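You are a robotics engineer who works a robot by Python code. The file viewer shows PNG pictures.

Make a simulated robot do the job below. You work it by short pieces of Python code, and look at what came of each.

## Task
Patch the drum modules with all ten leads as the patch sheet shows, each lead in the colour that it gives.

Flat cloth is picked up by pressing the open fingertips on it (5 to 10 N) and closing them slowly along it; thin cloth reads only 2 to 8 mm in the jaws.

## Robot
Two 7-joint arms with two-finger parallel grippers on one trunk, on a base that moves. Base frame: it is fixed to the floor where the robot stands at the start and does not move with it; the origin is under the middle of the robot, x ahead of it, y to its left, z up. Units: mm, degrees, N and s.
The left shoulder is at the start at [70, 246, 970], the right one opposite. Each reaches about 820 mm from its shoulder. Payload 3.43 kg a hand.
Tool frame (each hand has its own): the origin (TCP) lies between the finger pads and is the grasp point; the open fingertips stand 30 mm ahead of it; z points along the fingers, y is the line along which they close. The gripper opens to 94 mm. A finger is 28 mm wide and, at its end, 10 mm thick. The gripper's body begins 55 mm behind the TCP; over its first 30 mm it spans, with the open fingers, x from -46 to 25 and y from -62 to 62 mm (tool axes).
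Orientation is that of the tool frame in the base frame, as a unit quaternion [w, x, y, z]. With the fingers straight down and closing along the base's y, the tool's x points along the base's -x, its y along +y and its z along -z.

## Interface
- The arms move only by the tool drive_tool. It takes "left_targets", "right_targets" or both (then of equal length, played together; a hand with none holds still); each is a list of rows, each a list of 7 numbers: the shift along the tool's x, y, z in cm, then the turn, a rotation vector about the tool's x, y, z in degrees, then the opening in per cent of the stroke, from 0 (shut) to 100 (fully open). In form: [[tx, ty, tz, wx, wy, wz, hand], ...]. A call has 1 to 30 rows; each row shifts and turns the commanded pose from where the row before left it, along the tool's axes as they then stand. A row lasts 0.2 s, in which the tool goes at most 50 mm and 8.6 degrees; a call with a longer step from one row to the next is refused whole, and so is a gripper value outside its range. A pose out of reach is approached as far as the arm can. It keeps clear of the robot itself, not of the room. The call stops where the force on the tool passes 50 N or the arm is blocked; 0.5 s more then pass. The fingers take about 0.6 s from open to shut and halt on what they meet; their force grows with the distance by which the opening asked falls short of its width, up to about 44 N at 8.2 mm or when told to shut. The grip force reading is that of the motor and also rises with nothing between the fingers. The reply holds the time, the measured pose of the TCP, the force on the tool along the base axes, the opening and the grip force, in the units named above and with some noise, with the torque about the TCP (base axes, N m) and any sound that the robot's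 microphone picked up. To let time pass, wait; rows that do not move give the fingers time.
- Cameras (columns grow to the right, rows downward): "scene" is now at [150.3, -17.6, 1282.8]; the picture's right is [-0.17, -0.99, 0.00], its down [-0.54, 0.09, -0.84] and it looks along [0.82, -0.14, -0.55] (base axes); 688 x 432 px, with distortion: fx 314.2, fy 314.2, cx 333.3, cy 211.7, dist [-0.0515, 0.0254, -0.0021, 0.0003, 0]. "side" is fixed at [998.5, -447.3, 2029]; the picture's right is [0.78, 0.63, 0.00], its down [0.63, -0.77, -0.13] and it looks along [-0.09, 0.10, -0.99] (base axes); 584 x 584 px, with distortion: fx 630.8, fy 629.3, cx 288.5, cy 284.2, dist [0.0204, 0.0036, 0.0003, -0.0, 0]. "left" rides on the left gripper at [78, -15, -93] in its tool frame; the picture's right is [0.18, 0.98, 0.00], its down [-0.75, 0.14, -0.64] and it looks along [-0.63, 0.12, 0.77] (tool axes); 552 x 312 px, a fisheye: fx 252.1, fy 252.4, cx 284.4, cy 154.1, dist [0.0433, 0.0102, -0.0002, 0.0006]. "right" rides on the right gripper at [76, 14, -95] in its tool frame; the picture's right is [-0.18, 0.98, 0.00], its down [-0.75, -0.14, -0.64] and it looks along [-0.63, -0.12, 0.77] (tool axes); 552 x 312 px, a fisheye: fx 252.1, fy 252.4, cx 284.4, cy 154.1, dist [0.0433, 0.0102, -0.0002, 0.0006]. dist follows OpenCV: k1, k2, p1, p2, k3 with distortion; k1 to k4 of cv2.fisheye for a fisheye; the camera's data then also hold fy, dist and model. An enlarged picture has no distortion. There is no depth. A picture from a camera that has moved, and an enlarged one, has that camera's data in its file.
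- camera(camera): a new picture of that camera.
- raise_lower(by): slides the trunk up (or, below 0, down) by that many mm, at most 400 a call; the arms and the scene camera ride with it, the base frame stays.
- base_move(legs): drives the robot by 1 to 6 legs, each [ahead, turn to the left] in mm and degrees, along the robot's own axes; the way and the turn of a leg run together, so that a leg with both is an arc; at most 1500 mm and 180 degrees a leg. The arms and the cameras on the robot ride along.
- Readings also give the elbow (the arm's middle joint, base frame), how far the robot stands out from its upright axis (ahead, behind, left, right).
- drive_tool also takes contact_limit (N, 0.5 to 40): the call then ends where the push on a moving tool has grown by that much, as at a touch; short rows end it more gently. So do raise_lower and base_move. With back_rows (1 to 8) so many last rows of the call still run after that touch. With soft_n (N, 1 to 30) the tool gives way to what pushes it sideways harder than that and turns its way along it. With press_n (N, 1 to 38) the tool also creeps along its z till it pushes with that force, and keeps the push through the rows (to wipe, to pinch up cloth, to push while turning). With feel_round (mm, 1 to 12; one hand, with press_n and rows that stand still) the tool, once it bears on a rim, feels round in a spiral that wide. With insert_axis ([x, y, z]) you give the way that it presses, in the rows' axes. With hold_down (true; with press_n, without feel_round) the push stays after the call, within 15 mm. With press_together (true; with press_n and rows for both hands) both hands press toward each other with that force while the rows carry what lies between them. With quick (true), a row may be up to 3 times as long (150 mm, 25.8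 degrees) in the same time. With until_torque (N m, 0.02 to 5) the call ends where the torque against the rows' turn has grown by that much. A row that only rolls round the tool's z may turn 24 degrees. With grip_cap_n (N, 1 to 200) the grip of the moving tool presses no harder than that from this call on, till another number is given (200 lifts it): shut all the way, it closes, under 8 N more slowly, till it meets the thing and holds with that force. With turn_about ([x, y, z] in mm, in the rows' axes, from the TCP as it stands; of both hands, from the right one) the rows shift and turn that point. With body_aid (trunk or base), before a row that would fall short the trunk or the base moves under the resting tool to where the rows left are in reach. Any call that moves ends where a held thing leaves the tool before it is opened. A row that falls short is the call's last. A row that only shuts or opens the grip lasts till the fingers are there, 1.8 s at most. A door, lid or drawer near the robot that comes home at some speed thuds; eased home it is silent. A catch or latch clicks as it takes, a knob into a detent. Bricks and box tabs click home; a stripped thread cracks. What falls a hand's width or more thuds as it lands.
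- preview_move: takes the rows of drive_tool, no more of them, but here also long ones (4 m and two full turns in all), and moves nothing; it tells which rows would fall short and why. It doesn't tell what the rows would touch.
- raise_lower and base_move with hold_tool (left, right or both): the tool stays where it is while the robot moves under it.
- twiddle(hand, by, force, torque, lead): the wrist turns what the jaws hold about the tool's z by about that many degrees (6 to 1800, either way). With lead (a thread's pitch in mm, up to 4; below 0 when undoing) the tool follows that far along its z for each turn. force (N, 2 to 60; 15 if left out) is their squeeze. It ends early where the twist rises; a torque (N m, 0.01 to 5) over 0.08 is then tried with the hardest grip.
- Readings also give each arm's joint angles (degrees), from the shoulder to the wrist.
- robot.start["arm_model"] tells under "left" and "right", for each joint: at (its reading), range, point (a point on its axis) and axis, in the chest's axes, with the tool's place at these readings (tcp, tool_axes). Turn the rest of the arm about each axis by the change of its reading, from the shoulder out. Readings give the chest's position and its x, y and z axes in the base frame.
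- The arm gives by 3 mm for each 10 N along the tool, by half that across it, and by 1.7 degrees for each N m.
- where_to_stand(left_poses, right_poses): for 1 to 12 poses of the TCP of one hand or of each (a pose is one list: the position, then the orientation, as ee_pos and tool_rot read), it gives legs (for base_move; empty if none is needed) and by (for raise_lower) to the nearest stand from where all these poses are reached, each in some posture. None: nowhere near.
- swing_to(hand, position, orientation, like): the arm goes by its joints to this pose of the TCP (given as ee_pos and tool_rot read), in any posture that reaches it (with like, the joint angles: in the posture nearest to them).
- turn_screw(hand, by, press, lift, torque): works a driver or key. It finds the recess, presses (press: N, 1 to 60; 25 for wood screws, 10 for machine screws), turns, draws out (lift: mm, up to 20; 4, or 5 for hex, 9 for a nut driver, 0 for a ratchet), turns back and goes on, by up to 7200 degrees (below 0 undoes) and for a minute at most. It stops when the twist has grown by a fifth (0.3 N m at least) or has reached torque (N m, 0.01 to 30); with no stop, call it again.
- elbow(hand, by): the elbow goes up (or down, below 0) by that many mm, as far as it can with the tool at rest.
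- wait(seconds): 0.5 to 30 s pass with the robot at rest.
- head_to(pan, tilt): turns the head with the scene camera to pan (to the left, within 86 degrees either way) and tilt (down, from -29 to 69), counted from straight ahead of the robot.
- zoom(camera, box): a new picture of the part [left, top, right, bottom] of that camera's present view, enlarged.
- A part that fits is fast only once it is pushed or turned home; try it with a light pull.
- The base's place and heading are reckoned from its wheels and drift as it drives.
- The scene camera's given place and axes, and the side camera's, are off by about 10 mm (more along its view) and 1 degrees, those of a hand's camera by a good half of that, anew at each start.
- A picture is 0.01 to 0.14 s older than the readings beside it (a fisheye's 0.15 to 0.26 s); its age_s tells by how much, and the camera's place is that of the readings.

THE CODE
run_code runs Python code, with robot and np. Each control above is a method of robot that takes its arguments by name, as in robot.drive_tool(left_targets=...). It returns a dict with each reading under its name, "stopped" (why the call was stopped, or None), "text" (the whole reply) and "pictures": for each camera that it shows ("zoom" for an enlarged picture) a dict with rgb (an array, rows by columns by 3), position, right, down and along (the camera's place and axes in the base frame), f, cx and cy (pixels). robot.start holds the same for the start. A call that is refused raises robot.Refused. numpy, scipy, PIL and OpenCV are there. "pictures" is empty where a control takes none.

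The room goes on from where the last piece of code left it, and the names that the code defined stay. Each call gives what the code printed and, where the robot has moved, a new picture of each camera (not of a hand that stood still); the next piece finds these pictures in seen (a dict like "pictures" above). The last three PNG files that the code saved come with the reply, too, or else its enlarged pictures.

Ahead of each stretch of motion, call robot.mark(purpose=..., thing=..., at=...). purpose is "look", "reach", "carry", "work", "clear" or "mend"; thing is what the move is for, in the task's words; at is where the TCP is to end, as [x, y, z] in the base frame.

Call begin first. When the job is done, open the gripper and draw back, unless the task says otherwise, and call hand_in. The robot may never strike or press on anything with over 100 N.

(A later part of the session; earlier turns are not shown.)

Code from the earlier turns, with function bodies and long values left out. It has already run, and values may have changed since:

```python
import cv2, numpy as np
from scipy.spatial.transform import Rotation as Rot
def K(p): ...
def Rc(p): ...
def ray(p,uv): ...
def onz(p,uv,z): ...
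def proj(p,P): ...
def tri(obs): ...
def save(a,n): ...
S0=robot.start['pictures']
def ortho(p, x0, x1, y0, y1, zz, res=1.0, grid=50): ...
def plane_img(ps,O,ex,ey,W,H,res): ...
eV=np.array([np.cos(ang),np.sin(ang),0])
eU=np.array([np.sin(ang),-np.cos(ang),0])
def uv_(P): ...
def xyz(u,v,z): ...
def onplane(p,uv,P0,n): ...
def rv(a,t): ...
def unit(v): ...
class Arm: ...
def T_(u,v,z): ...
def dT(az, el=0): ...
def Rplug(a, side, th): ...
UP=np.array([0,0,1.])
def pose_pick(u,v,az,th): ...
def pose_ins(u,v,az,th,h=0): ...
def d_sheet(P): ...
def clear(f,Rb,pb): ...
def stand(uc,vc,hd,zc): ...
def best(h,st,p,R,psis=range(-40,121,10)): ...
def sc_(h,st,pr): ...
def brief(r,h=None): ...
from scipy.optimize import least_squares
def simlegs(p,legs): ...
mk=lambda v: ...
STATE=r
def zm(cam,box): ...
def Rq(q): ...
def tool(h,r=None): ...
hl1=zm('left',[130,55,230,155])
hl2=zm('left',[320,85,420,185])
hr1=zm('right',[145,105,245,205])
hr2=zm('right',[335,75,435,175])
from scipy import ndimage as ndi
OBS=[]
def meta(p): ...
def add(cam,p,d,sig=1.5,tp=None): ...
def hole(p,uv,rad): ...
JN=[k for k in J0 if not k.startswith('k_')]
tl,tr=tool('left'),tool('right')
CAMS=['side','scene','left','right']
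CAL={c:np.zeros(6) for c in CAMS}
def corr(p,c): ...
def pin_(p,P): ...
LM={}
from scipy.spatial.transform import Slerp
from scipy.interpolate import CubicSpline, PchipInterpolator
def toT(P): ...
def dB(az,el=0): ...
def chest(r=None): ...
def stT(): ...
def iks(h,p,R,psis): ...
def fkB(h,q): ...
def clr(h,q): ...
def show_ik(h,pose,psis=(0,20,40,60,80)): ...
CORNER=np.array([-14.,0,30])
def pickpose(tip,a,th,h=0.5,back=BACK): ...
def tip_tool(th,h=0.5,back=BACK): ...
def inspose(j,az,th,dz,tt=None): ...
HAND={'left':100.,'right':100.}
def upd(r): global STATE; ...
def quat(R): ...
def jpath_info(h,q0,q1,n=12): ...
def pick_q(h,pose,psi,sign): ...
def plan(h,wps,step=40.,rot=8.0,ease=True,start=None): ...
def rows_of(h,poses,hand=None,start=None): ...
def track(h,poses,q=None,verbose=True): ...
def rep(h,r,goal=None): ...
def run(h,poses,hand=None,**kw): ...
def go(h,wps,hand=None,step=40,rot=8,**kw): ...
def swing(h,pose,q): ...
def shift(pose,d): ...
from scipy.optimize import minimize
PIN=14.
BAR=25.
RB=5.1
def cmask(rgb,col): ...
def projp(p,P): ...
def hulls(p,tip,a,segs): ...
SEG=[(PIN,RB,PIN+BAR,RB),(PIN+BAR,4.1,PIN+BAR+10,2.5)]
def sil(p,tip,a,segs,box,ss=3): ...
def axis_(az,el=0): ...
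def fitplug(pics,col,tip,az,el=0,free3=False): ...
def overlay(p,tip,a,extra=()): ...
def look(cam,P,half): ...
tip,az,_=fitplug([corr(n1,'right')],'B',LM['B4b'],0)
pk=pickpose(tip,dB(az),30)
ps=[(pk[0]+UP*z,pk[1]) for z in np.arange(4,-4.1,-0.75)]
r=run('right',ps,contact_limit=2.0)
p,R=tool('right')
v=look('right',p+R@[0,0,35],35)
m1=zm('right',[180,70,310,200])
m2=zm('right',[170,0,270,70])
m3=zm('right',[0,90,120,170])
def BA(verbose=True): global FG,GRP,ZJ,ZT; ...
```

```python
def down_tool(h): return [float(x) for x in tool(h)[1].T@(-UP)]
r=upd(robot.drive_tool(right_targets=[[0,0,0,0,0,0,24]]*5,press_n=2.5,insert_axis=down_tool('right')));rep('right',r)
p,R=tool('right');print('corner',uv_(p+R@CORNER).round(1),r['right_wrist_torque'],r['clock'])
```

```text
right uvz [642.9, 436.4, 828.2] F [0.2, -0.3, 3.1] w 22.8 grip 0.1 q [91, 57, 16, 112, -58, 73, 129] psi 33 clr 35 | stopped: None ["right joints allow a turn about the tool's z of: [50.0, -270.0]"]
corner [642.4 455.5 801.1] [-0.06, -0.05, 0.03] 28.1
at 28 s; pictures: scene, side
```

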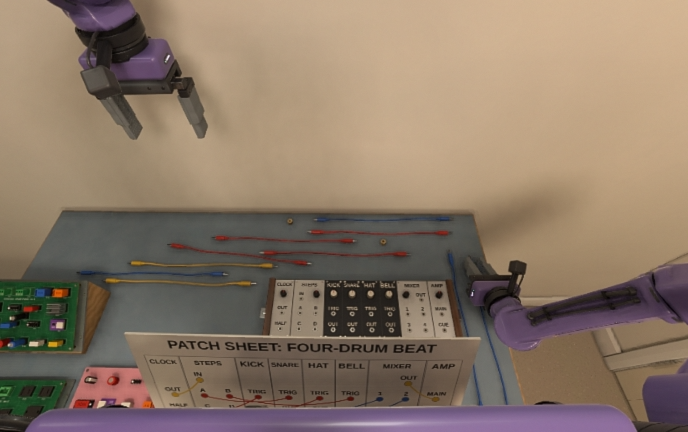

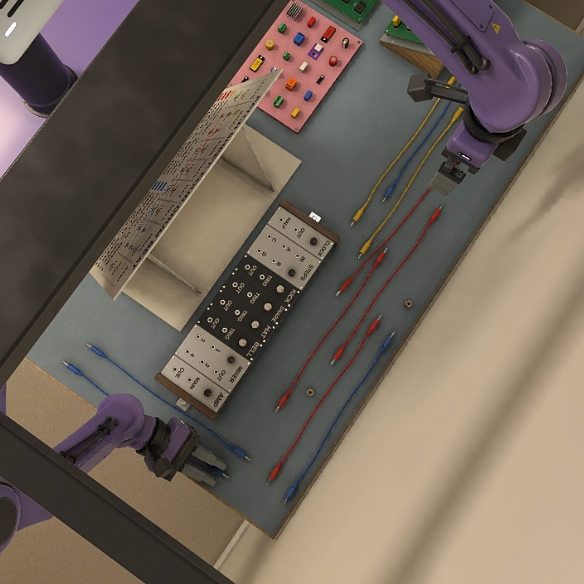

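```python
fv=zm('right',[225,85,335,195]);fvt=tool('right');fvw=STATE['right_width']
robot.mark(purpose='reach',thing='blue lead',at=STATE['right_ee_pos'])
r=upd(robot.drive_tool(right_targets=[[0,0,0,0,0,0,0]]));HAND['right']=0;rep('right',r)
gv=zm('right',[225,85,335,195]);gvt=tool('right');gvw=STATE['right_width']
save(np.hstack([fv['rgb'],gv['rgb']]),'a.png')
```

```text
right uvz [642.7, 436.5, 828.4] F [0.1, 0.1, 1.3] w 8.4 grip 43.9 q [92, 57, 16, 113, -57, 73, 128] psi 33 clr 37 | stopped: None ["right joints allow a turn about the tool's z of: [50.0, -270.0]"]
at 29 s; pictures: scene, right, side, a.png
```

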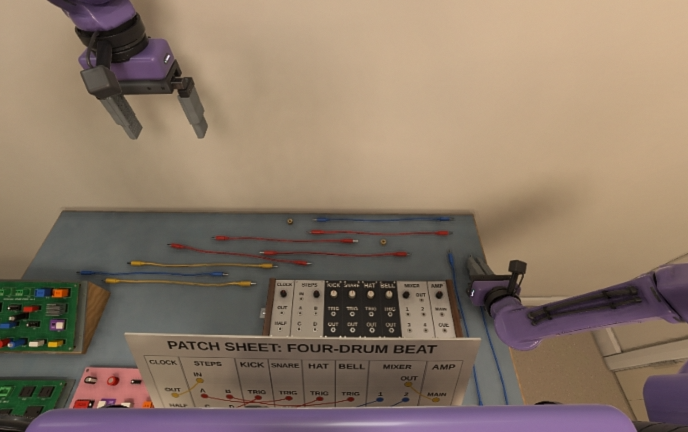

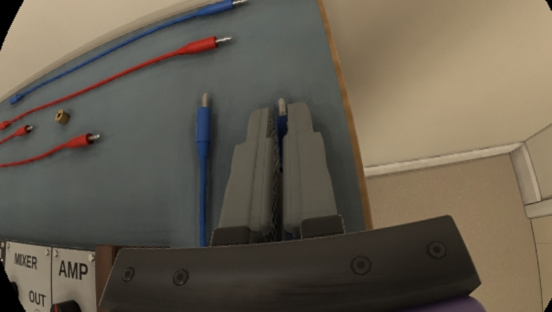

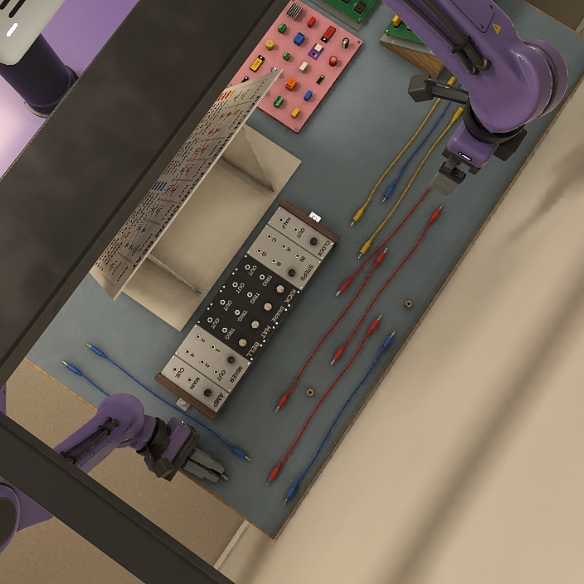

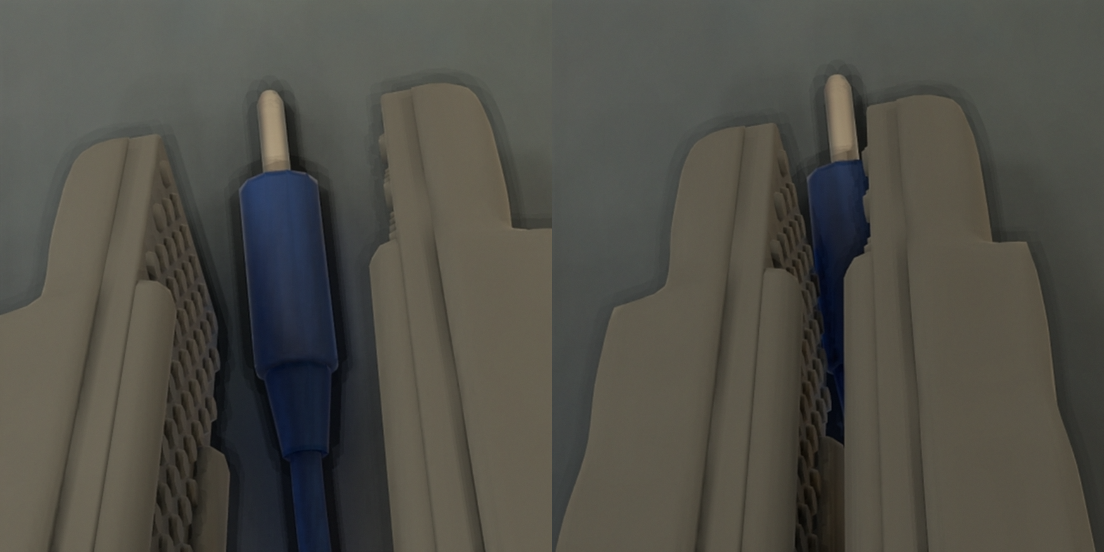

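```python
def Fobs(cam,p,d,tp,w,sig=2):
    for k,uv in d.items():
        s=1 if k[2]=='+' else -1
        add(cam,p,{k:uv},sig,(tp[0]+tp[1]@[0,s*(w-94.0)/2,0],tp[1]))
Fobs('right',fv,{'F+-':(161,136),'F++':(381,94)},fvt,fvw);Fobs('right',gv,{'F+-':(225,124),'F++':(314,106)},gvt,gvw)
BA()
ZTAB=801.1
def tipray(h,p,uv):
    pt,Rt=tool(h);pc=corr(p,h);return Rt.T@(pc['position']-pt),Rt.T@ray(pc,uv)[0]
pt,Rt=tool('right')
for zz in(804,806.2):
    P=onz(corr(gv,'right'),(284,74),zz);print(zz,(Rt.T@(P-pt)).round(1))
print(tip_tool(30,0))
TT=Rt.T@(onz(corr(gv,'right'),(284,74),805.5)-pt)
def tippose(P,R,tt=None): return np.array(P,float)-R@(TT if tt is None else tt),R
def mix(R0,R1,t): return Slerp([0,1],Rot.from_matrix([R0,R1]))(t).as_matrix()
Ri=Rplug(-UP,dB(10),30)
wps=[shift((pt,Rt),UP*35),tippose(xyz(612,430,900),mix(Rt,Ri,.35)),tippose(xyz(535,335,905),mix(Rt,Ri,.8)),tippose(LM['M4']+UP*22,Ri)]
ps=plan('right',wps,step=30,rot=7);track('right',ps)
print(robot.preview_move(right_targets=rows_of('right',ps))['text'])
```

```text
{'side': [-1.05, -5.14, -5.83, 0.01, 0.0, 0.19], 'scene': [5.06, 4.17, -4.96, -0.29, 0.23, -0.6], 'left': [6.56, 9.75, 9.28, -0.52, -0.09, -0.12], 'right': [-1.43, -5.84, 5.8, 0.09, -0.28, -0.5]} ZJ,ZT,FG [845.59 803.38  13.64  47.61  30.04] sd [1.3  1.37] rms 0.78
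[('right', 'F+-', [16.3, -10.3]), ('right', 'F--', [15.2, -8.8]), ('right', 'F++', [20.3, -10.1])]
[('left', [0.03, -0.08, 0.03, -0.01, -0.0, -0.01]), ('right', [0.37, 0.05, 0.2, 0.02, -0.02, -0.02]), ('right', [0.19, -0.17, -0.62, -0.02, 0.01, 0.04]), ('right', [0.94, 0.28, 0.12, 0.0, -0.02, -0.02]), ('scene', [0.09, -0.04, 0.08, -0.01, 0.0, 0.01]), ('t', [0.07, -0.13, 0.15, 0.0, 0.0, 0.0]), ('t', [0.09, 0.45, -0.08, -0.0, -0.0, -0.0]), ('t', [-0.05, -0.13, -0.15, 0.0, 0.0, 0.0])]
804 [ 4.6  0.1 56.5]
806.2 [ 5.8  0.3 54.1]
(array([ 5.83012702,  0.        , 54.34678752]), array([0.5      , 0.       , 0.8660254]))
   ([643, 436, 843], 34, [96, 58, 14, 115, -57, 72, 127], 4, 51)
   ([639, 432, 892], 36, [121, 57, -2, 127, -41, 60, 126], 14, 117)
   ([625, 414, 930], 30, [138, 45, -10, 136, -16, 45, 129], 12, 117)
   ([608, 395, 948], 21, [144, 31, -9, 138, 7, 28, 133], 12, 117)
   ([587, 377, 954], 7, [145, 14, -7, 137, 27, 7, 141], 11, 117)
   ([561, 358, 959], -6, [144, -3, -6, 133, 38, -16, 155], 11, 117)
   ([533, 338, 959], -12, [141, -11, -5, 129, 41, -35, 171], 9, 117)
   ([502, 315, 928], -12, [131, -14, -2, 121, -162, 47, -23], 212, 110)
   ([494, 309, 918], -12, [128, -15, -2, 119, -163, 50, -23], 3, 108)
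rows 16 worst clearance 51 max joint step 212
every row is in reach
at 29 s; pictures: scene, side
```

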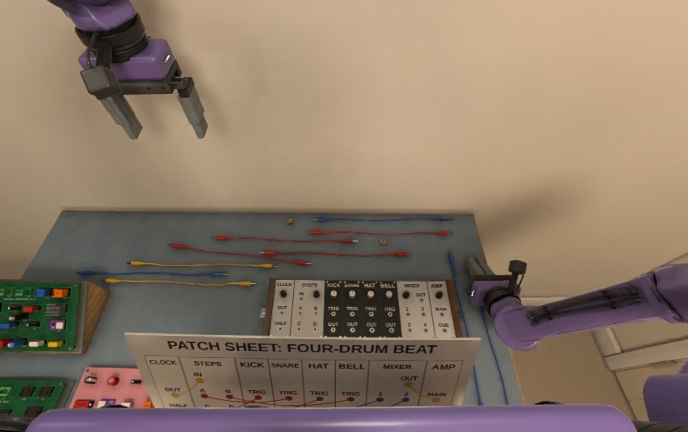

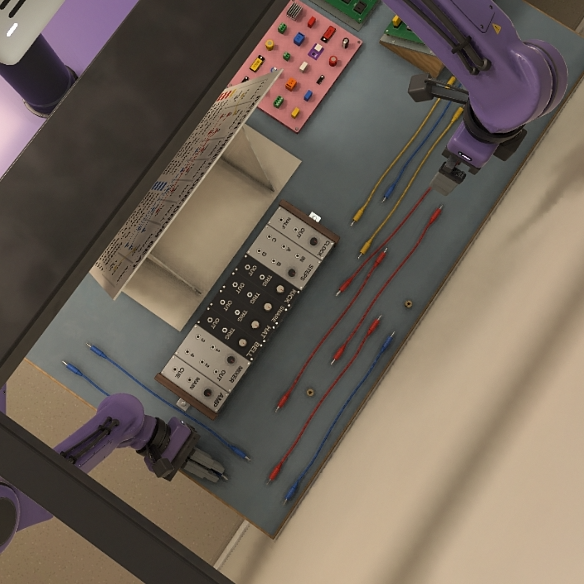

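```python
def mount(p,tp): return tp[1].T@(p['position']-tp[0]),Rc(p)@tp[1]
for nm,p_,tp in(('start',S0['right'],tool('right',robot.start)),('hr1',hr1,tr),('fv',fv,fvt),('gv',gv,gvt),('lstart',S0['left'],tool('left',robot.start)),('hl1',hl1,tl)):
    m=mount(p_,tp);print(nm,m[0].round(2),m[1].round(4).tolist())
lift=shift((pt,Rt),UP*35);qa=track('right',plan('right',[lift],step=20),verbose=False)
def jp(h,q0,q1,tt,n=10):
    for t in np.linspace(0,1,n):
        q=np.array(q0)*(1-t)+np.array(q1)*t;p,R=fkB(h,q);print('   tip',uv_(p+R@tt).round().astype(int),'cam',uv_(p+R@[77,0,-94]).round().astype(int),'blk',uv_(p+R@[-46,0,-55]).round().astype(int),'clr',round(clr(h,q)))
hov=tippose(LM['M4']+UP*45,Ri)
for psi in(45,60):
    qb=pick_q('right',hov,psi,1);print(qb.round());jp('right',qa,qb,TT)
```

```text
start [ 75.3  14.6 -95.1] [[-0.184, 0.9829, 0.0], [-0.7533, -0.141, -0.6424], [-0.6314, -0.1182, 0.7664]]
hr1 [ 75.26  13.03 -95.1 ] [[-0.1834, 0.983, -0.001], [-0.7546, -0.1414, -0.6407], [-0.63, -0.1168, 0.7678]]
fv [ 75.09  15.47 -92.66] [[-0.1844, 0.9829, 0.0004], [-0.7547, -0.1414, -0.6407], [-0.6296, -0.1185, 0.7679]]
gv [ 76.02  15.88 -93.92] [[-0.186, 0.9825, -0.0002], [-0.7524, -0.1425, -0.643], [-0.6319, -0.1195, 0.7658]]
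lstart [ 79.8 -15.4 -94.2] [[0.1828, 0.9831, 0.0], [-0.7538, 0.1401, -0.642], [-0.6312, 0.1174, 0.7667]]
hl1 [ 79.22 -15.36 -93.6 ] [[0.1825, 0.9833, 0.0003], [-0.7539, 0.1402, -0.6418], [-0.631, 0.1169, 0.7668]]
rows 3 worst clearance 46 max joint step 5
[122.  36.  25. 121. 115.  62.  35.]
   tip [642 487 840] cam [644 394 977] blk [644 366 851] clr 72
   tip [668 490 829] cam [645 417 975] blk [653 372 854] clr 85
   tip [684 481 818] cam [644 435 972] blk [656 371 860] clr 99
   tip [690 463 811] cam [640 447 968] blk [651 364 870] clr 114
   tip [683 436 808] cam [632 453 964] blk [638 352 883] clr 117
   tip [665 405 810] cam [620 453 961] blk [619 339 901] clr 117
   tip [634 372 819] cam [601 449 961] blk [593 326 923] clr 117
   tip [594 339 835] cam [577 441 964] blk [562 314 949] clr 117
   tip [545 310 859] cam [548 431 971] blk [528 304 979] clr 117
   tip [490 287 891] cam [513 421 984] blk [ 492  297 1011] clr 117
[113.  48.  38. 121.  98.  75.  40.]
   tip [642 487 840] cam [644 394 977] blk [644 366 851] clr 72
   tip [668 493 833] cam [646 415 977] blk [652 375 855] clr 84
   tip [685 487 825] cam [647 433 976] blk [654 375 861] clr 97
   tip [691 471 817] cam [644 445 973] blk [649 370 869] clr 112
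   tip [685 447 812] cam [637 452 970] blk [636 359 880] clr 117
   tip [666 417 810] cam [625 454 966] blk [615 347 895] clr 117
   tip [635 384 816] cam [606 451 964] blk [589 333 916] clr 117
   tip [594 350 830] cam [581 444 965] blk [559 319 942] clr 117
   tip [544 317 855] cam [550 434 971] blk [525 307 974] clr 117
   tip [490 287 891] cam [513 421 984] blk [ 492  297 1011] clr 117
at 29 s; pictures: none, as the robot has not moved
```

```python
MNT={'right':(np.array([75.8,14.3,-94.7]),np.array([[-0.184,0.9829,0],[-0.7533,-0.141,-0.6424],[-0.6314,-0.1182,0.7664]])),
     'left':(np.array([78.4,-15.2,-93.3]),np.array([[0.1828,0.9831,0],[-0.7538,0.1401,-0.642],[-0.6312,0.1174,0.7667]]))}
def orth(R): U,_,Vt=np.linalg.svd(R);return U@Vt
def toolpic(h,p):
    R=orth(Rc(p).T@MNT[h][1]);return np.array(p['position'],float)-R@MNT[h][0],R
OBS[:]=[o for o in OBS if not(o[0] in('left','right') and o[2].startswith('F'))]
for h,p_,d,w in(('left',hl1,{'F+-':(344,147),'F--':(360,353)},93.8),('left',hl2,{'F++':(214,114),'F-+':(131,308)},93.8),('right',hr1,{'F+-':(301,112),'F--':(390,291)},94.1),('right',hr2,{'F++':(163,136)},94.1),
                ('right',fv,{'F+-':(161,136),'F++':(381,94)},fvw),('right',gv,{'F+-':(225,124),'F++':(314,106)},gvw)): Fobs(h,p_,d,toolpic(h,p_),w)
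BA()
for p_ in(m1,fv,gv): tp=toolpic('right',p_);print('corner by camera pose',uv_(tp[0]+tp[1]@CORNER).round(1))
def arc(h,tt,vias,goal,q1,t0=0.1,t1=0.92,n=24,q0=None,start=None):
    """point tt (tool) follows a spline through vias; orientation follows the joint-linear blend"""
    p0,R0=start or tool(h);q0=np.array(STATE[h+'_joint angles'] if q0 is None else q0,float)
    P=np.array([p0+R0@tt]+list(vias)+[goal[0]+goal[1]@tt]);s=np.r_[0,np.cumsum(np.linalg.norm(np.diff(P,axis=0),axis=1)**.7)];s/=s[-1]
    f=PchipInterpolator(s,P);Ra=fkB(h,q0)[1];Rb=fkB(h,q1)[1];ea=Rot.from_matrix(Ra.T@R0).as_rotvec();eb=Rot.from_matrix(Rb.T@goal[1]).as_rotvec();out=[]
    for t in np.linspace(0,1,n+1)[1:]:
        w=np.clip((t-t0)/(t1-t0),0,1);w=.5*w+.5*w*w*(3-2*w)
        R=fkB(h,q0*(1-w)+q1*w)[1]@Rot.from_rotvec(ea*(1-w)+eb*w).as_matrix();out.append((f(t)-R@tt,R))
    return out
hov=tippose(LM['M4']+UP*22,Ri);qb=pick_q('right',hov,45,1)
wps=arc('right',TT,[xyz(640,480,845),xyz(615,420,890),xyz(535,335,900)],hov,qb)
ps=plan('right',wps,step=30,rot=7.5);track('right',ps)
```

```text
{'side': [0.19, -3.58, -6.66, -0.06, 0.07, 0.15], 'scene': [4.76, 4.02, -5.58, -0.29, 0.2, -0.61], 'left': [6.59, 9.2, 8.3, -0.43, -0.05, -0.1], 'right': [-0.09, -6.28, 4.98, 0.13, -0.18, -0.5]} ZJ,ZT,FG [846.36 804.11  13.63  47.69  29.81] sd [0.87 0.96] rms 0.38
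[]
[('left', [0.04, -0.05, 0.02, -0.01, 0.0, -0.01]), ('right', [0.09, 0.15, 0.11, 0.03, 0.0, 0.0]), ('right', [-0.31, -0.05, -0.24, -0.02, 0.01, 0.03]), ('right', [0.29, 0.49, 0.22, 0.01, -0.02, -0.02]), ('scene', [0.18, -0.12, -0.03, -0.02, -0.01, 0.01]), ('t', [0.06, -0.23, 0.23, 0.0, -0.0, -0.0]), ('t', [0.12, 0.17, -0.03, -0.0, 0.0, 0.0]), ('t', [-0.04, -0.07, -0.09, 0.0, 0.0, 0.0])]
corner by camera pose [643.7 456.1 800.7]
corner by camera pose [643.5 457.3 799.6]
corner by camera pose [643.7 456.  801. ]
   ([642, 435, 843], 34, [96, 58, 14, 116, -57, 72, 127], 4, 52)
   ([628, 424, 888], 43, [110, 56, 10, 129, -35, 78, 110], 13, 115)
   ([608, 403, 917], 49, [117, 49, 14, 136, -8, 85, 97], 13, 80)
   ([589, 387, 934], 54, [120, 46, 23, 137, 18, 86, 85], 13, 69)
   ([570, 376, 944], 57, [119, 46, 31, 133, 42, 86, 72], 11, 88)
   ([549, 365, 950], 60, [117, 46, 38, 127, 60, 86, 59], 9, 116)
   ([530, 352, 953], 63, [114, 49, 42, 122, 75, 87, 47], 7, 117)
   ([515, 334, 944], 66, [108, 53, 45, 118, 86, 85, 38], 5, 117)
   ([494, 309, 919], 67, [101, 52, 47, 119, 88, 79, 41], 3, 117)
   ([494, 309, 919], 67, [101, 52, 47, 119, 88, 79, 41], 3, 117)
rows 17 worst clearance 52 max joint step 13
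at 29 s; pictures: none, as the robot has not moved
```

```python
robot.mark(purpose='carry',thing='blue lead to MIXER 4',at=tippose(LM['M4']-UP*14,Ri)[0].round().tolist())
r=run('right',ps)
def pics3(h,P,half=30,marks=(),plug=None):
    out=[];vs=[]
    for cam in(h,'scene','side'):
        v=look(cam,P+UP*(0 if cam==h else 15),half if cam==h else 60);vs.append(v)
        im=overlay(v,*plug,marks) if plug else v['rgb'].copy()
        if cam=='scene': im=im[:,127:560]
        out.append(cv2.resize(im,(552,552)) if cam!=h else im)
    save(np.hstack(out),'a.png');return vs
pt,Rt=tool('right');vs=pics3('right',LM['M4']+UP*15,32,[LM['M4'],LM['M3'],LM['M2']],(pt+Rt@TT,-UP))
```

```text
right uvz [495.5, 307.5, 917.2] F [0.1, -0.2, -0.3] w 8.4 grip 43.9 q [101, 52, 47, 119, 88, 79, 40] psi 67 clr 117 err [1.5, -1.5, -1.4] 0.3deg | stopped: None ["right joints allow a turn about the tool's z of: [130.0, -210.0]"]
at 33 s; pictures: scene, right, side, a.png
```

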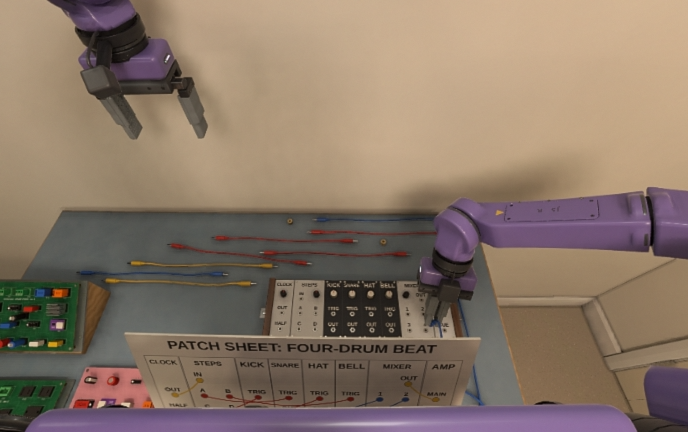

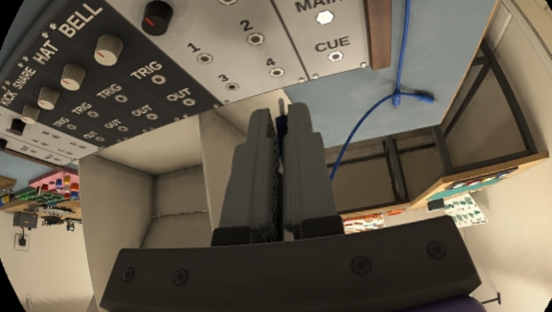

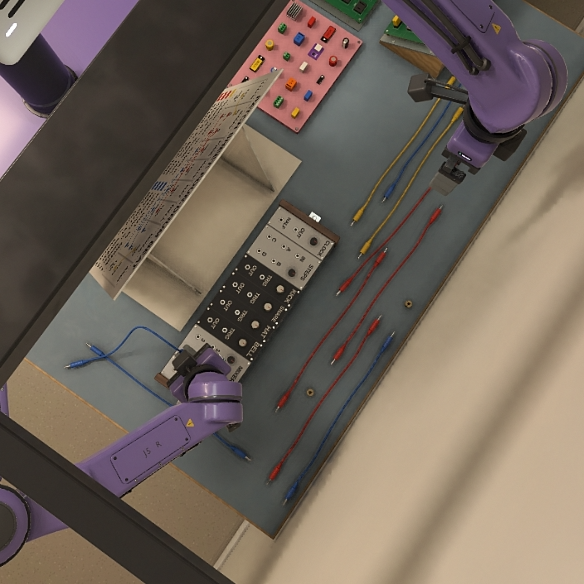

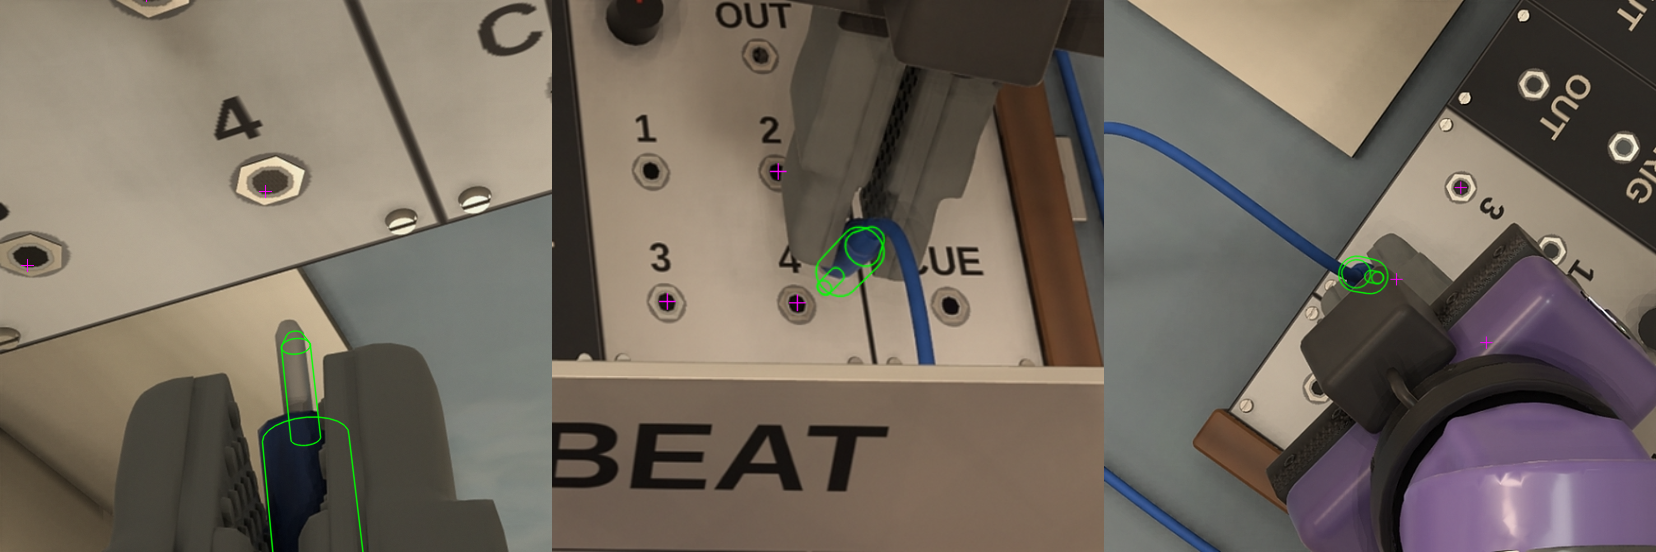

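```python
def rect(p,C,half,res,zz=None):
    g=np.arange(-half,half+res/2,res);U,V=np.meshgrid(g,-g);P=C+U.ravel()[:,None]*eU+V.ravel()[:,None]*eV
    u=(projp(p,P) if 'model' not in p else proj(p,P)).astype(np.float32)
    return cv2.remap(p['rgb'],u[:,0].reshape(U.shape),u[:,1].reshape(U.shape),cv2.INTER_LINEAR,borderMode=cv2.BORDER_CONSTANT)
_g=np.arange(-3.7,3.71,.1);_r=np.hypot(*np.meshgrid(_g,_g));TPL=np.clip((_r-2.3)/.4+.5,0,1).astype(np.float32);TM=(_r<3.7).astype(np.float32)
def findjack(p,j,rng=3.):
    u=projp(p,LM[j])[0];H_,W_=p['rgb'].shape[:2]
    if not(15<u[0]<W_-15 and 15<u[1]<H_-15) or (LM[j]-p['position'])@p['along']<0: return None
    im=rect(p,LM[j],3.7+rng,.1).astype(np.float32).mean(2);im=np.log(im+15)
    s=cv2.matchTemplate(im,TPL,cv2.TM_CCOEFF_NORMED,mask=TM);s[~np.isfinite(s)]=0;i=np.unravel_index(s.argmax(),s.shape)
    d=np.array([i[1]*.1-rng,rng-i[0]*.1]);P=LM[j]+d[0]*eU+d[1]*eV
    return projp(p,P)[0],d,float(s.max())
raw=zm('right',[185,0,365,180]);raw2=zm('right',[70,40,220,170])
for p_ in(raw,raw2):
    pc=corr(p_,'right');d={}
    for j in JN:
        f=findjack(pc,j)
        if f and f[2]>.75: d[j]=f[0];print(j,f[1].round(1),round(f[2],2),end='; ')
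    add('right',p_,d,1.0)
print()
save(np.hstack([rect(corr(raw,'right'),LM[j],8,.05) for j in('M4','M3','M2','CUE')]),'b.png')
BA()
```

```text
M3 [0.8 1.4] 0.96; M1 [0.8 1.3] 0.97; M4 [0.7 1.3] 0.94; M2 [0.7 1.3] 0.93; MAIN [0.6 1.5] 0.83; CUE [0.6 1.3] 0.94; BO [1.  1.5] 0.97; C [2.5 1.6] 0.93; D [2.1 1.6] 0.93; KT [2.1 1.5] 0.95; M1 [0.8 1.3] 0.97; KO [2.  1.7] 0.94; SO [1.6 1.6] 0.94; HO [1.3 1.6] 0.96; BO [1.  1.5] 0.96; ST [1.7 1.5] 0.97; HT [1.3 1.4] 0.96; BT [1.  1.3] 0.96; 
{'side': [1.74, -1.72, -6.45, -0.13, 0.14, 0.17], 'scene': [5.05, 4.17, -5.25, -0.3, 0.22, -0.58], 'left': [6.54, 9.04, 8.63, -0.43, -0.07, -0.09], 'right': [-0.08, -6.46, 5.51, 0.14, -0.18, -0.46]} ZJ,ZT,FG [845.75 803.64  13.61  47.63  30.01] sd [0.56 0.75] rms 0.37
[]
[('left', [0.02, -0.06, 0.02, -0.01, 0.0, -0.01]), ('right', [0.14, 0.18, 0.11, 0.04, -0.01, -0.0]), ('right', [-0.24, -0.07, -0.15, -0.02, 0.0, 0.02]), ('right', [0.41, 0.45, 0.24, 0.01, -0.02, -0.02]), ('right', [-0.03, 0.22, 0.17, 0.01, 0.01, 0.01]), ('scene', [0.2, -0.1, -0.02, -0.01, -0.01, 0.01]), ('t', [0.08, -0.23, 0.27, 0.0, 0.0, -0.0]), ('t', [0.27, 0.18, -0.04, -0.0, 0.0, -0.0]), ('t', [-0.06, -0.1, -0.13, 0.0, 0.0, 0.0])]
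at 33 s; pictures: b.png
```

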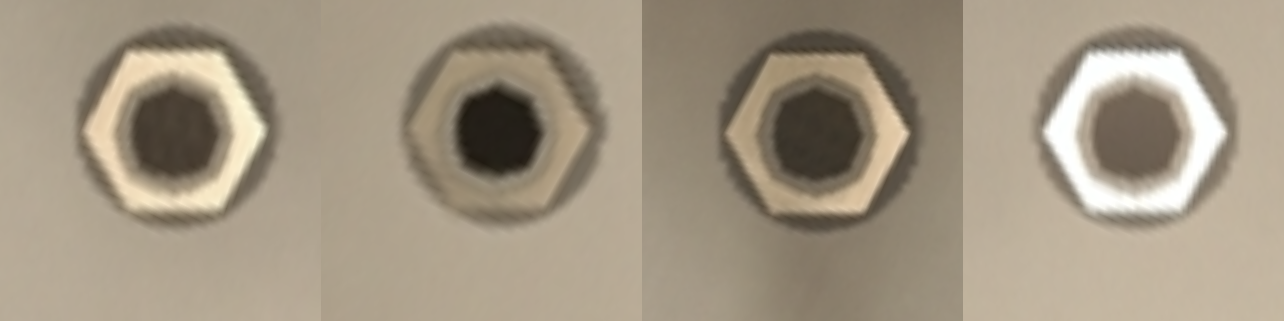

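```python
hv=look('right',LM['M4']+UP*15,32);pt,Rt=toolpic('right',zm('right',[225,85,335,195]))
print(uv_(pt).round(1),uv_(tool('right')[0]).round(1))
tpg=toolpic('right',gv);TT=tpg[1].T@(onz(corr(gv,'right'),(284,74),ZT)-tpg[0]);print(TT.round(1))
tipw=pt+Rt@TT;aw=Rt@tip_tool(30)[1]
def crop(im,c,h,sc):
    M=np.array([[sc,0,h*sc-c[0]*sc],[0,sc,h*sc-c[1]*sc]]);return cv2.warpAffine(im,M,(int(2*h*sc),)*2,flags=cv2.INTER_CUBIC)
def sub(p,P,h,sc):
    c=projp(p,P)[0];q=dict(p);q['rgb']=crop(p['rgb'],c,h,sc);q['f']=p['f']*sc;q['cx']=(p['cx']-c[0]+h)*sc;q['cy']=(p['cy']-c[1]+h)*sc;return q
def bright(im,g=.65): return (255*(im/255.)**g).astype(np.uint8)
sv=sub(look('scene',tipw+UP*30,20),tipw+UP*30,60,4);dv=sub(look('side',tipw+UP*30,20),tipw+UP*30,60,4)
save(bright(np.vstack([np.hstack([sv['rgb'],dv['rgb']]),np.hstack([overlay(sv,tipw,aw,[LM['M4']]),overlay(dv,tipw,aw)])])),'a.png')
```

```text
[496.2 309.4 916.4] [495.5 307.5 917.2]
[ 4.5 -0.3 56.5]
at 33 s; pictures: a.png
```

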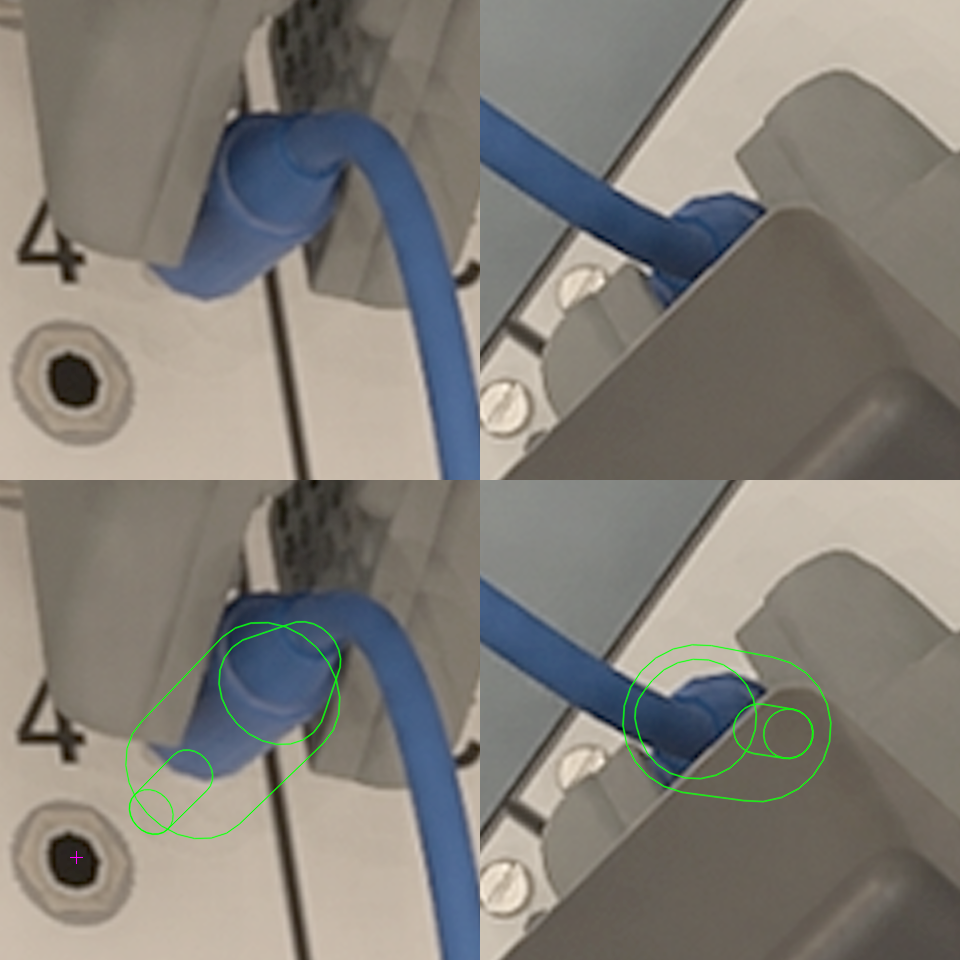

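```python
def pnp(ps,sig_t=1.0,sig_r=.15,thr=.8,verbose=True):
    """small pose correction of a camera from the jacks it sees (pictures taken at one pose)"""
    D=[]
    for p in ps:
        for j in JN:
            if j in USED: continue
            f=findjack(p,j)
            if f and f[2]>thr: D.append((p,j,f[0],f[1]))
    if not D: print('no jacks');return np.zeros(6)
    def res(c): return np.r_[np.concatenate([(projp(corr(p,c),LM[j])[0]-u)/(0.12*p['f']/np.linalg.norm(LM[j]-p['position'])) for p,j,u,d in D]),c/np.array([sig_t]*3+[sig_r]*3)]
    s=least_squares(res,np.zeros(6),loss='soft_l1')
    if verbose: print('pnp',len(D),'jacks',s.x.round(2).tolist(),'rms',np.sqrt(np.mean(res(s.x)[:-6]**2)).round(2))
    return s.x
USED=set()
def boxhit(o,d,lo,hi):
    with np.errstate(divide='ignore',invalid='ignore'):
        t0=(lo-o)/d;t1=(hi-o)/d
    tn=np.minimum(t0,t1).max(-1);tf=np.maximum(t0,t1).min(-1);return np.where(tn<tf,tn,np.inf)
def fit_inhand(h,views,tp,w,col,x0):
    pt,Rt=tp;x=np.array(x0,float)  # tip x,y,z in the tool, pitch, yaw
    ax=lambda v:Rt@np.array([np.sin(np.radians(v[3])),np.sin(np.radians(v[4])),np.cos(np.radians(v[3]))])
    for it in range(3):
        D=[];tipw=pt+Rt@x[:3];a=unit(ax(x));g=(5,3,2)[it]
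        for p in views:
            big=[(PIN-g,RB+g,PIN+BAR+3,RB+g)];hh=hulls(p,tipw,a,big)[0];H_,W_=p['rgb'].shape[:2]
            box=np.array([max(0,hh[:,0].min()-3),max(0,hh[:,1].min()-3),min(W_,hh[:,0].max()+3),min(H_,hh[:,1].max()+3)]).astype(int)
            m=cmask(p['rgb'][box[1]:box[3],box[0]:box[2]],col);roi=sil(p,tipw,a,big,box)>.5
            Y,X=np.mgrid[box[1]:box[3],box[0]:box[2]];d=ray(p,np.c_[X.ravel(),Y.ravel()])@Rt;o=Rt.T@(p['position']-pt);at=Rt.T@a
            tf=np.minimum(boxhit(o,d,np.array([-15,w/2-1.3,-60]),np.array([15,w/2+15,31])),boxhit(o,d,np.array([-15,-w/2-15,-60]),np.array([15,-w/2+1.3,31])))
            tf=np.minimum(tf,boxhit(o,d,np.array([-47,-63,-150]),np.array([26,63,-54])))
            c=x[:3]-at*(PIN+BAR/2);tp_=np.linalg.norm(c-o)+14
            occ=(tf<tp_).reshape(X.shape)&(m<.5);D.append((p,box,m,roi&~occ,(np.linalg.norm(c-o)/p['f'])**2))
        def cost(v):
            tw=pt+Rt@v[:3];a=unit(ax(v))
            return sum((np.abs(sil(p,tw,a,SEG,box)-m)[roi]).sum()*ar for p,box,m,roi,ar in D)+2*v[4]**2+2*v[1]**2+.02*(v[3]-x0[3])**2
        st=np.array([2,.5,2,4,1.])/(1+it)
        s=minimize(cost,x,method='Nelder-Mead',options=dict(initial_simplex=np.vstack([x,x+np.diag(st)]),xatol=.03,fatol=.02,maxfev=500));x=s.x
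    print('in hand: tip',x[:3].round(1).tolist(),'pitch %.1f yaw %.1f cost %.1f'%(x[3],x[4],s.fun));return x
def measure(h,j,col,x0,use_side=False):
    w=STATE[h+'_width'];cx=[225,85,335,195] if h=='right' else [232,75,342,185]
    near=zm(h,[cx[0]-5,cx[1]-35,cx[2]+5,cx[3]-25]);wide=zm(h,[130,0,430,200])
    c=pnp([corr(near,h),corr(wide,h)]);hv=corr(corr(near,h),c)
    R_=orth(Rc(hv).T@Rc(corr(near,h))); p0,R0=toolpic(h,near);tp=(hv['position']+R_@(p0-corr(near,h)['position']),R_@R0)
    tipw=tp[0]+tp[1]@np.array(x0[:3]);sv=look('scene',tipw+UP*20,20);sv=corr(sv,pnp([sv],.7,.02))
    views=[hv,sv];x=fit_inhand(h,views,tp,w,col,x0)
    tipw=tp[0]+tp[1]@x[:3];a=unit(tp[1]@[np.sin(np.radians(x[3])),np.sin(np.radians(x[4])),np.cos(np.radians(x[3]))])
    print('tip minus jack (u,v,z)',(uv_(tipw)-uv_(LM[j])).round(2).tolist(),'lean u,v deg',np.degrees([a@eU,a@eV]).round(1).tolist(),'| tool by jacks minus reading',(uv_(tp[0])-uv_(tool(h)[0])).round(1).tolist())
    s2=sub(sv,tipw+UP*22,69,4)
    save(bright(np.hstack([overlay(hv,tipw,a,[LM[j]]),overlay(s2,tipw,a,[LM[j]]),cv2.resize(sv['rgb'][:,127:560],(552,552))])),'a.png')
    return dict(x=x,tip=tipw,a=a,tp=tp,hv=hv,sv=sv)
M=measure('right','M4','B',[6,0,54,33,0])
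```

```text
pnp 12 jacks [-0.03, 0.19, 0.11, 0.03, -0.02, 0.06] rms 0.34
pnp 7 jacks [0.23, -0.29, -0.3, -0.0, -0.0, 0.0] rms 0.34
in hand: tip [8.3, 0.4, 49.4] pitch 34.0 yaw -0.6 cost 52.2
tip minus jack (u,v,z) [2.69, 5.02, 24.02] lean u,v deg [-0.3, 4.0] | tool by jacks minus reading [0.6, 1.7, -0.6]
at 33 s; pictures: a.png
```

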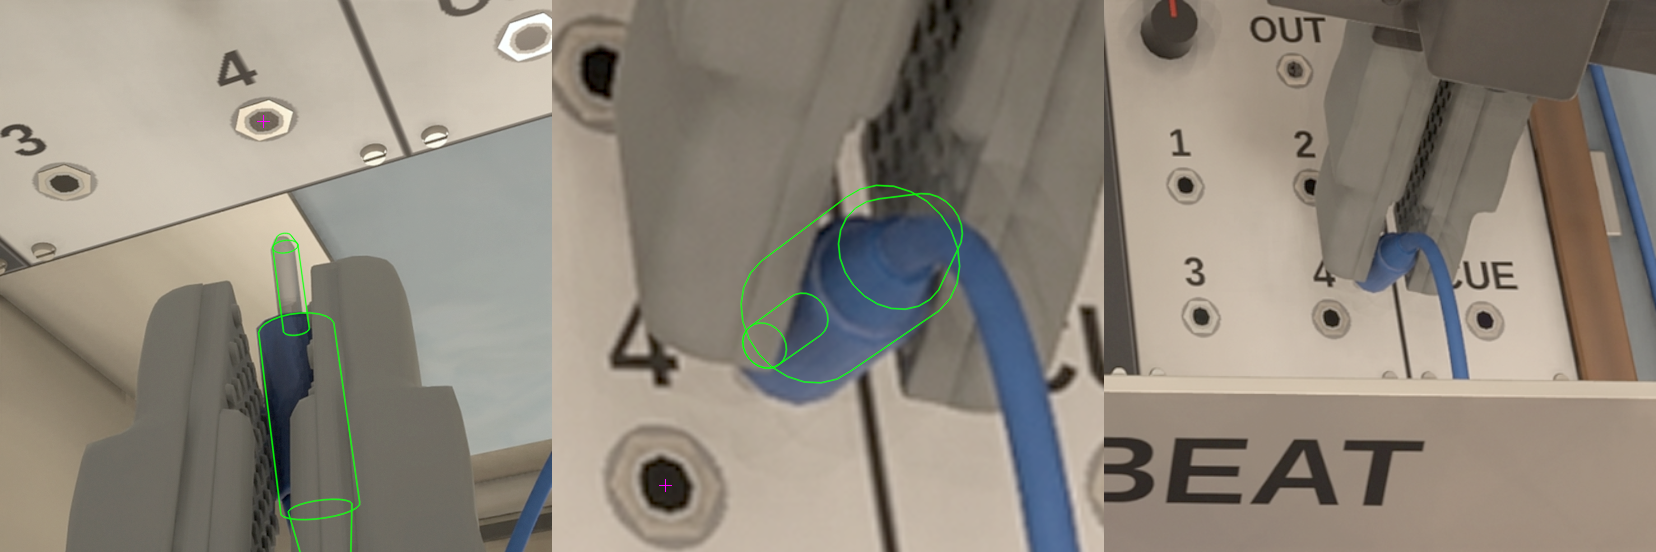

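```python
def fit_inhand(h,views,tp,w,col,x0):
    pt,Rt=tp;x=np.array(x0,float)
    ax=lambda v:unit([np.sin(np.radians(v[3])),np.sin(np.radians(v[4])),np.cos(np.radians(v[3]))])
    for it in range(4):
        D=[];at=ax(x);tipw=pt+Rt@x[:3];a=Rt@at;g=(5,3,2,2)[it]
        for iv,p in enumerate(views):
            big=[(PIN-g,RB+g,PIN+BAR+(-8 if iv==0 else 2),RB+g)];hh=hulls(p,tipw,a,big)[0];H_,W_=p['rgb'].shape[:2]
            box=np.array([max(0,hh[:,0].min()-25),max(0,hh[:,1].min()-25),min(W_,hh[:,0].max()+25),min(H_,hh[:,1].max()+25)]).astype(int)
            m=cmask(p['rgb'][box[1]:box[3],box[0]:box[2]],col);roi=sil(p,tipw,a,big,box)>.5
            Y,X=np.mgrid[box[1]:box[3],box[0]:box[2]];d=ray(p,np.c_[X.ravel(),Y.ravel()])@Rt;o=Rt.T@(p['position']-pt)
            e=1.0 if iv==0 else .3
            tf=np.minimum(boxhit(o,d,np.array([-14.5,w/2-e,-60]),np.array([14.5,w/2+12,30.5])),boxhit(o,d,np.array([-14.5,-w/2-12,-60]),np.array([14.5,-w/2+e,30.5])))
            tf=np.minimum(tf,boxhit(o,d,np.array([-47,-22,-95]),np.array([26,22,-54])))
            ss=np.linspace(PIN,PIN+BAR,12);C=x[:3]-np.outer(ss,at)-o;tc=d@C.T;d2=(C**2).sum(1)-tc**2
            dep=np.where(d2<RB**2,tc-np.sqrt(np.maximum(RB**2-d2,0)),np.inf).min(1);dep=np.where(np.isfinite(dep),dep,tc[np.arange(len(d)),d2.argmin(1)])
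            occ=(tf<dep+(4 if iv==0 else 0)).reshape(X.shape)&(m<.5);mm=np.linalg.norm(C[6])/p['f'];ign=np.zeros(X.shape,bool)
            if iv>0:
                k=int(round(6.5/mm))|1;th=cv2.morphologyEx((m>.5).astype(np.uint8),cv2.MORPH_OPEN,cv2.getStructuringElement(cv2.MORPH_ELLIPSE,(k,k)))
                ign=(ndi.binary_dilation(m>.3,iterations=1))&~ndi.binary_dilation(th>0,iterations=2)
                ign|=(sil(p,tipw,a,[(PIN+BAR+5,4.,PIN+BAR+22,4.5)],box)>.5)&(m>.3)
            D.append((p,box,m,roi&~occ&~ign,mm**2))
        def cost(v):
            tw=pt+Rt@v[:3];a=Rt@ax(v)
            return sum((np.abs(sil(p,tw,a,SEG,box)-m)[roi]).sum()*ar for p,box,m,roi,ar in D)+1*v[4]**2+1*v[1]**2+.02*(v[3]-x0[3])**2
        st=np.array([2,.5,2,4,1.])/(1+it)
        s=minimize(cost,x,method='Nelder-Mead',options=dict(initial_simplex=np.vstack([x,x+np.diag(st)]),xatol=.03,fatol=.02,maxfev=400));x=s.x
    print('in hand: tip',x[:3].round(1).tolist(),'pitch %.1f yaw %.1f cost %.1f'%(x[3],x[4],s.fun));return x
M=measure('right','M4','B',[6,0,54,33,0])
```

```text
pnp 12 jacks [-0.01, 0.2, 0.11, 0.02, -0.02, 0.06] rms 0.35
pnp 7 jacks [0.23, -0.29, -0.3, -0.0, -0.0, 0.0] rms 0.34
in hand: tip [9.0, -0.9, 49.6] pitch 37.9 yaw 0.8 cost 48.0
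tip minus jack (u,v,z) [1.44, 5.74, 23.42] lean u,v deg [1.8, 7.6] | tool by jacks minus reading [0.7, 1.7, -0.6]
at 33 s; pictures: a.png
```

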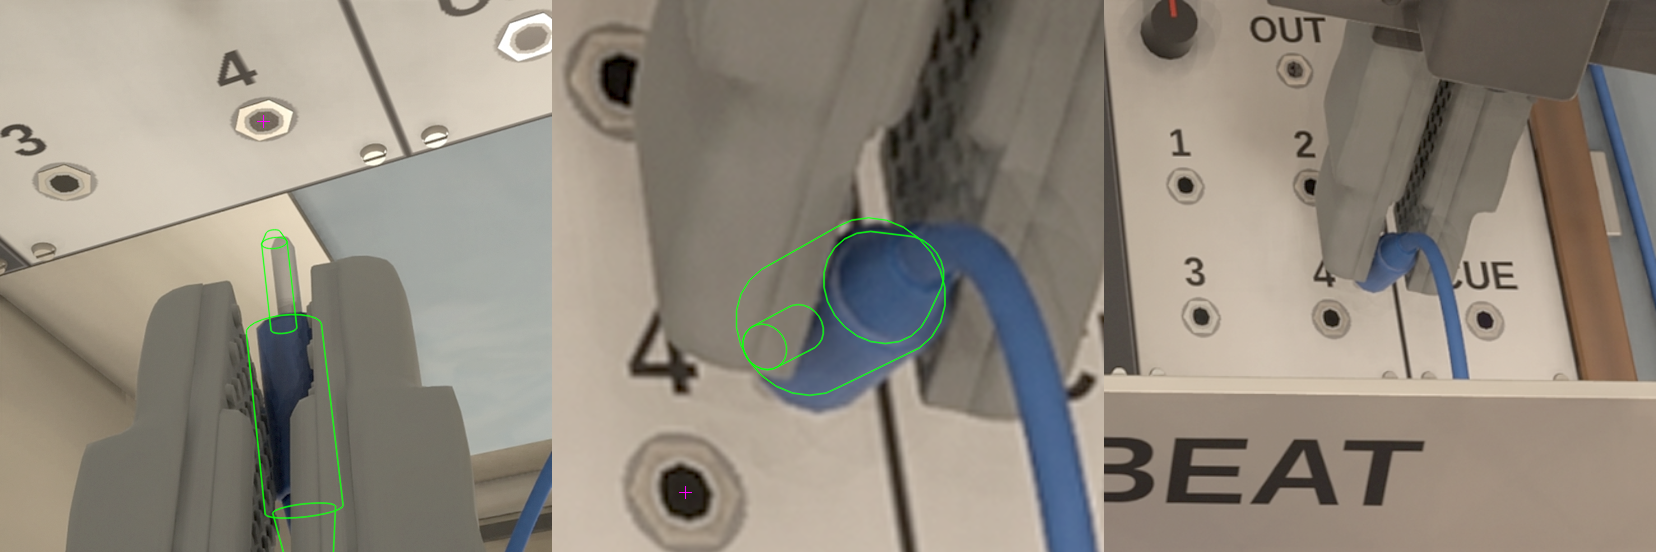

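```python
def fit_inhand(h,views,tp,w,col,x0):
    pt,Rt=tp;x=np.array(x0,float);G=27.
    MS=[]
    for p in views:
        mm=np.linalg.norm(pt-p['position'])/p['f'];MS.append(cmask(p['rgb'],col).astype(np.float32))
    for it,(rs,rn,rp,ry,k,dl) in enumerate([(5,7,14,.01,(15,21,13,1),.9),(1.2,1.2,4,.5,(9,9,9,5),.45),(.4,.5,2,.2,(9,9,9,3),.3)]):
        t=np.radians(x[3]);a=np.array([np.sin(t),0,np.cos(t)]);n=np.array([np.cos(t),0,-np.sin(t)]);y=np.array([0,1.,0]);c=x[:3]-a*G
        S,N,Pp,Y=[g.ravel() for g in np.meshgrid(*[np.linspace(-r_,r_,kk) if kk>1 else np.zeros(1) for r_,kk in zip((rs,rn,rp,ry),k)],indexing='ij')]
        tt=t+np.radians(Pp);A=np.c_[np.sin(tt),0*tt,np.cos(tt)];Nn=np.c_[np.cos(tt),0*tt,-np.sin(tt)];C=c+np.outer(S,a)+np.outer(N,n)+np.outer(Y,y)
        score=np.zeros(len(S))
        for iv,(p,m) in enumerate(zip(views,MS)):
            o=Rt.T@(p['position']-pt);d=unit(c-o);dl_=np.array([d@a,d@n,d@y]);f0=np.arctan2(dl_[2],dl_[1]);pts=[]
            def addp(s,f,nr,wt):
                P=np.array([G-s,RB*np.cos(f),RB*np.sin(f)]);nr=np.array(nr);nr=unit(nr-dl_*(nr@dl_));pts.append((P-nr*dl,P+nr*dl,wt))
            def rimn(f,sg):
                tg=np.array([0,-np.sin(f),np.cos(f)]);nr=np.cross(tg,dl_);return nr*np.sign(nr@np.array([sg*abs(dl_[0])*.01,np.cos(f),np.sin(f)])+sg*nr[0]*2)
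            for f in(f0+np.pi/2,f0-np.pi/2):
                for s in np.linspace(PIN+1,PIN+BAR-1,8): addp(s,f,[0,np.cos(f),np.sin(f)],.5 if iv==0 else np.hypot(dl_[1],dl_[2])*2.5)
            for f in f0+np.pi+np.linspace(-1.45,1.45,17): addp(PIN+.15,f,rimn(f,1),1.)
            if iv>0:
                for f in f0+np.linspace(-1.45,1.45,13): addp(PIN+BAR-.2,f,rimn(f,-1),1.)
            mb=cv2.GaussianBlur(m,(0,0),max(.6,dl*.5*p['f']/np.linalg.norm(c-o)));Mx=Rc(p)@Rt;W=np.array([q[2] for q in pts])
            for k_,sg in((0,1),(1,-1)):
                L=np.array([q[k_] for q in pts]);P=C[:,None]+L[None,:,0:1]*A[:,None]+L[None,:,1:2]*Nn[:,None]+L[None,:,2:3]*y
                cc=(P-o)@Mx.T;u=cc[...,:2]/cc[...,2:]*p['f']+[p['cx'],p['cy']]
                score+=sg*(ndi.map_coordinates(mb,[u[...,1],u[...,0]],order=1)*W).sum(1)
        score-=.004*(np.degrees(tt)-x0[3])**2
        i=score.argmax();x=np.r_[C[i]+A[i]*G,np.degrees(tt[i]),0]
    print('in hand: tip',x[:3].round(1).tolist(),'pitch %.1f score %.1f'%(x[3],score[i]));return x
M=measure('right','M4','B',[6,0,54,33,0])
```

```text
pnp 13 jacks [0.0, 0.26, 0.12, 0.01, -0.02, 0.05] rms 0.44
pnp 7 jacks [0.23, -0.29, -0.3, -0.0, -0.0, 0.0] rms 0.34
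in hand: tip [8.6, 0.7, 50.3] pitch 37.2 score 15.3
tip minus jack (u,v,z) [2.92, 4.77, 23.04] lean u,v deg [0.9, 7.0] | tool by jacks minus reading [0.6, 1.7, -0.5]
at 33 s; pictures: a.png
```

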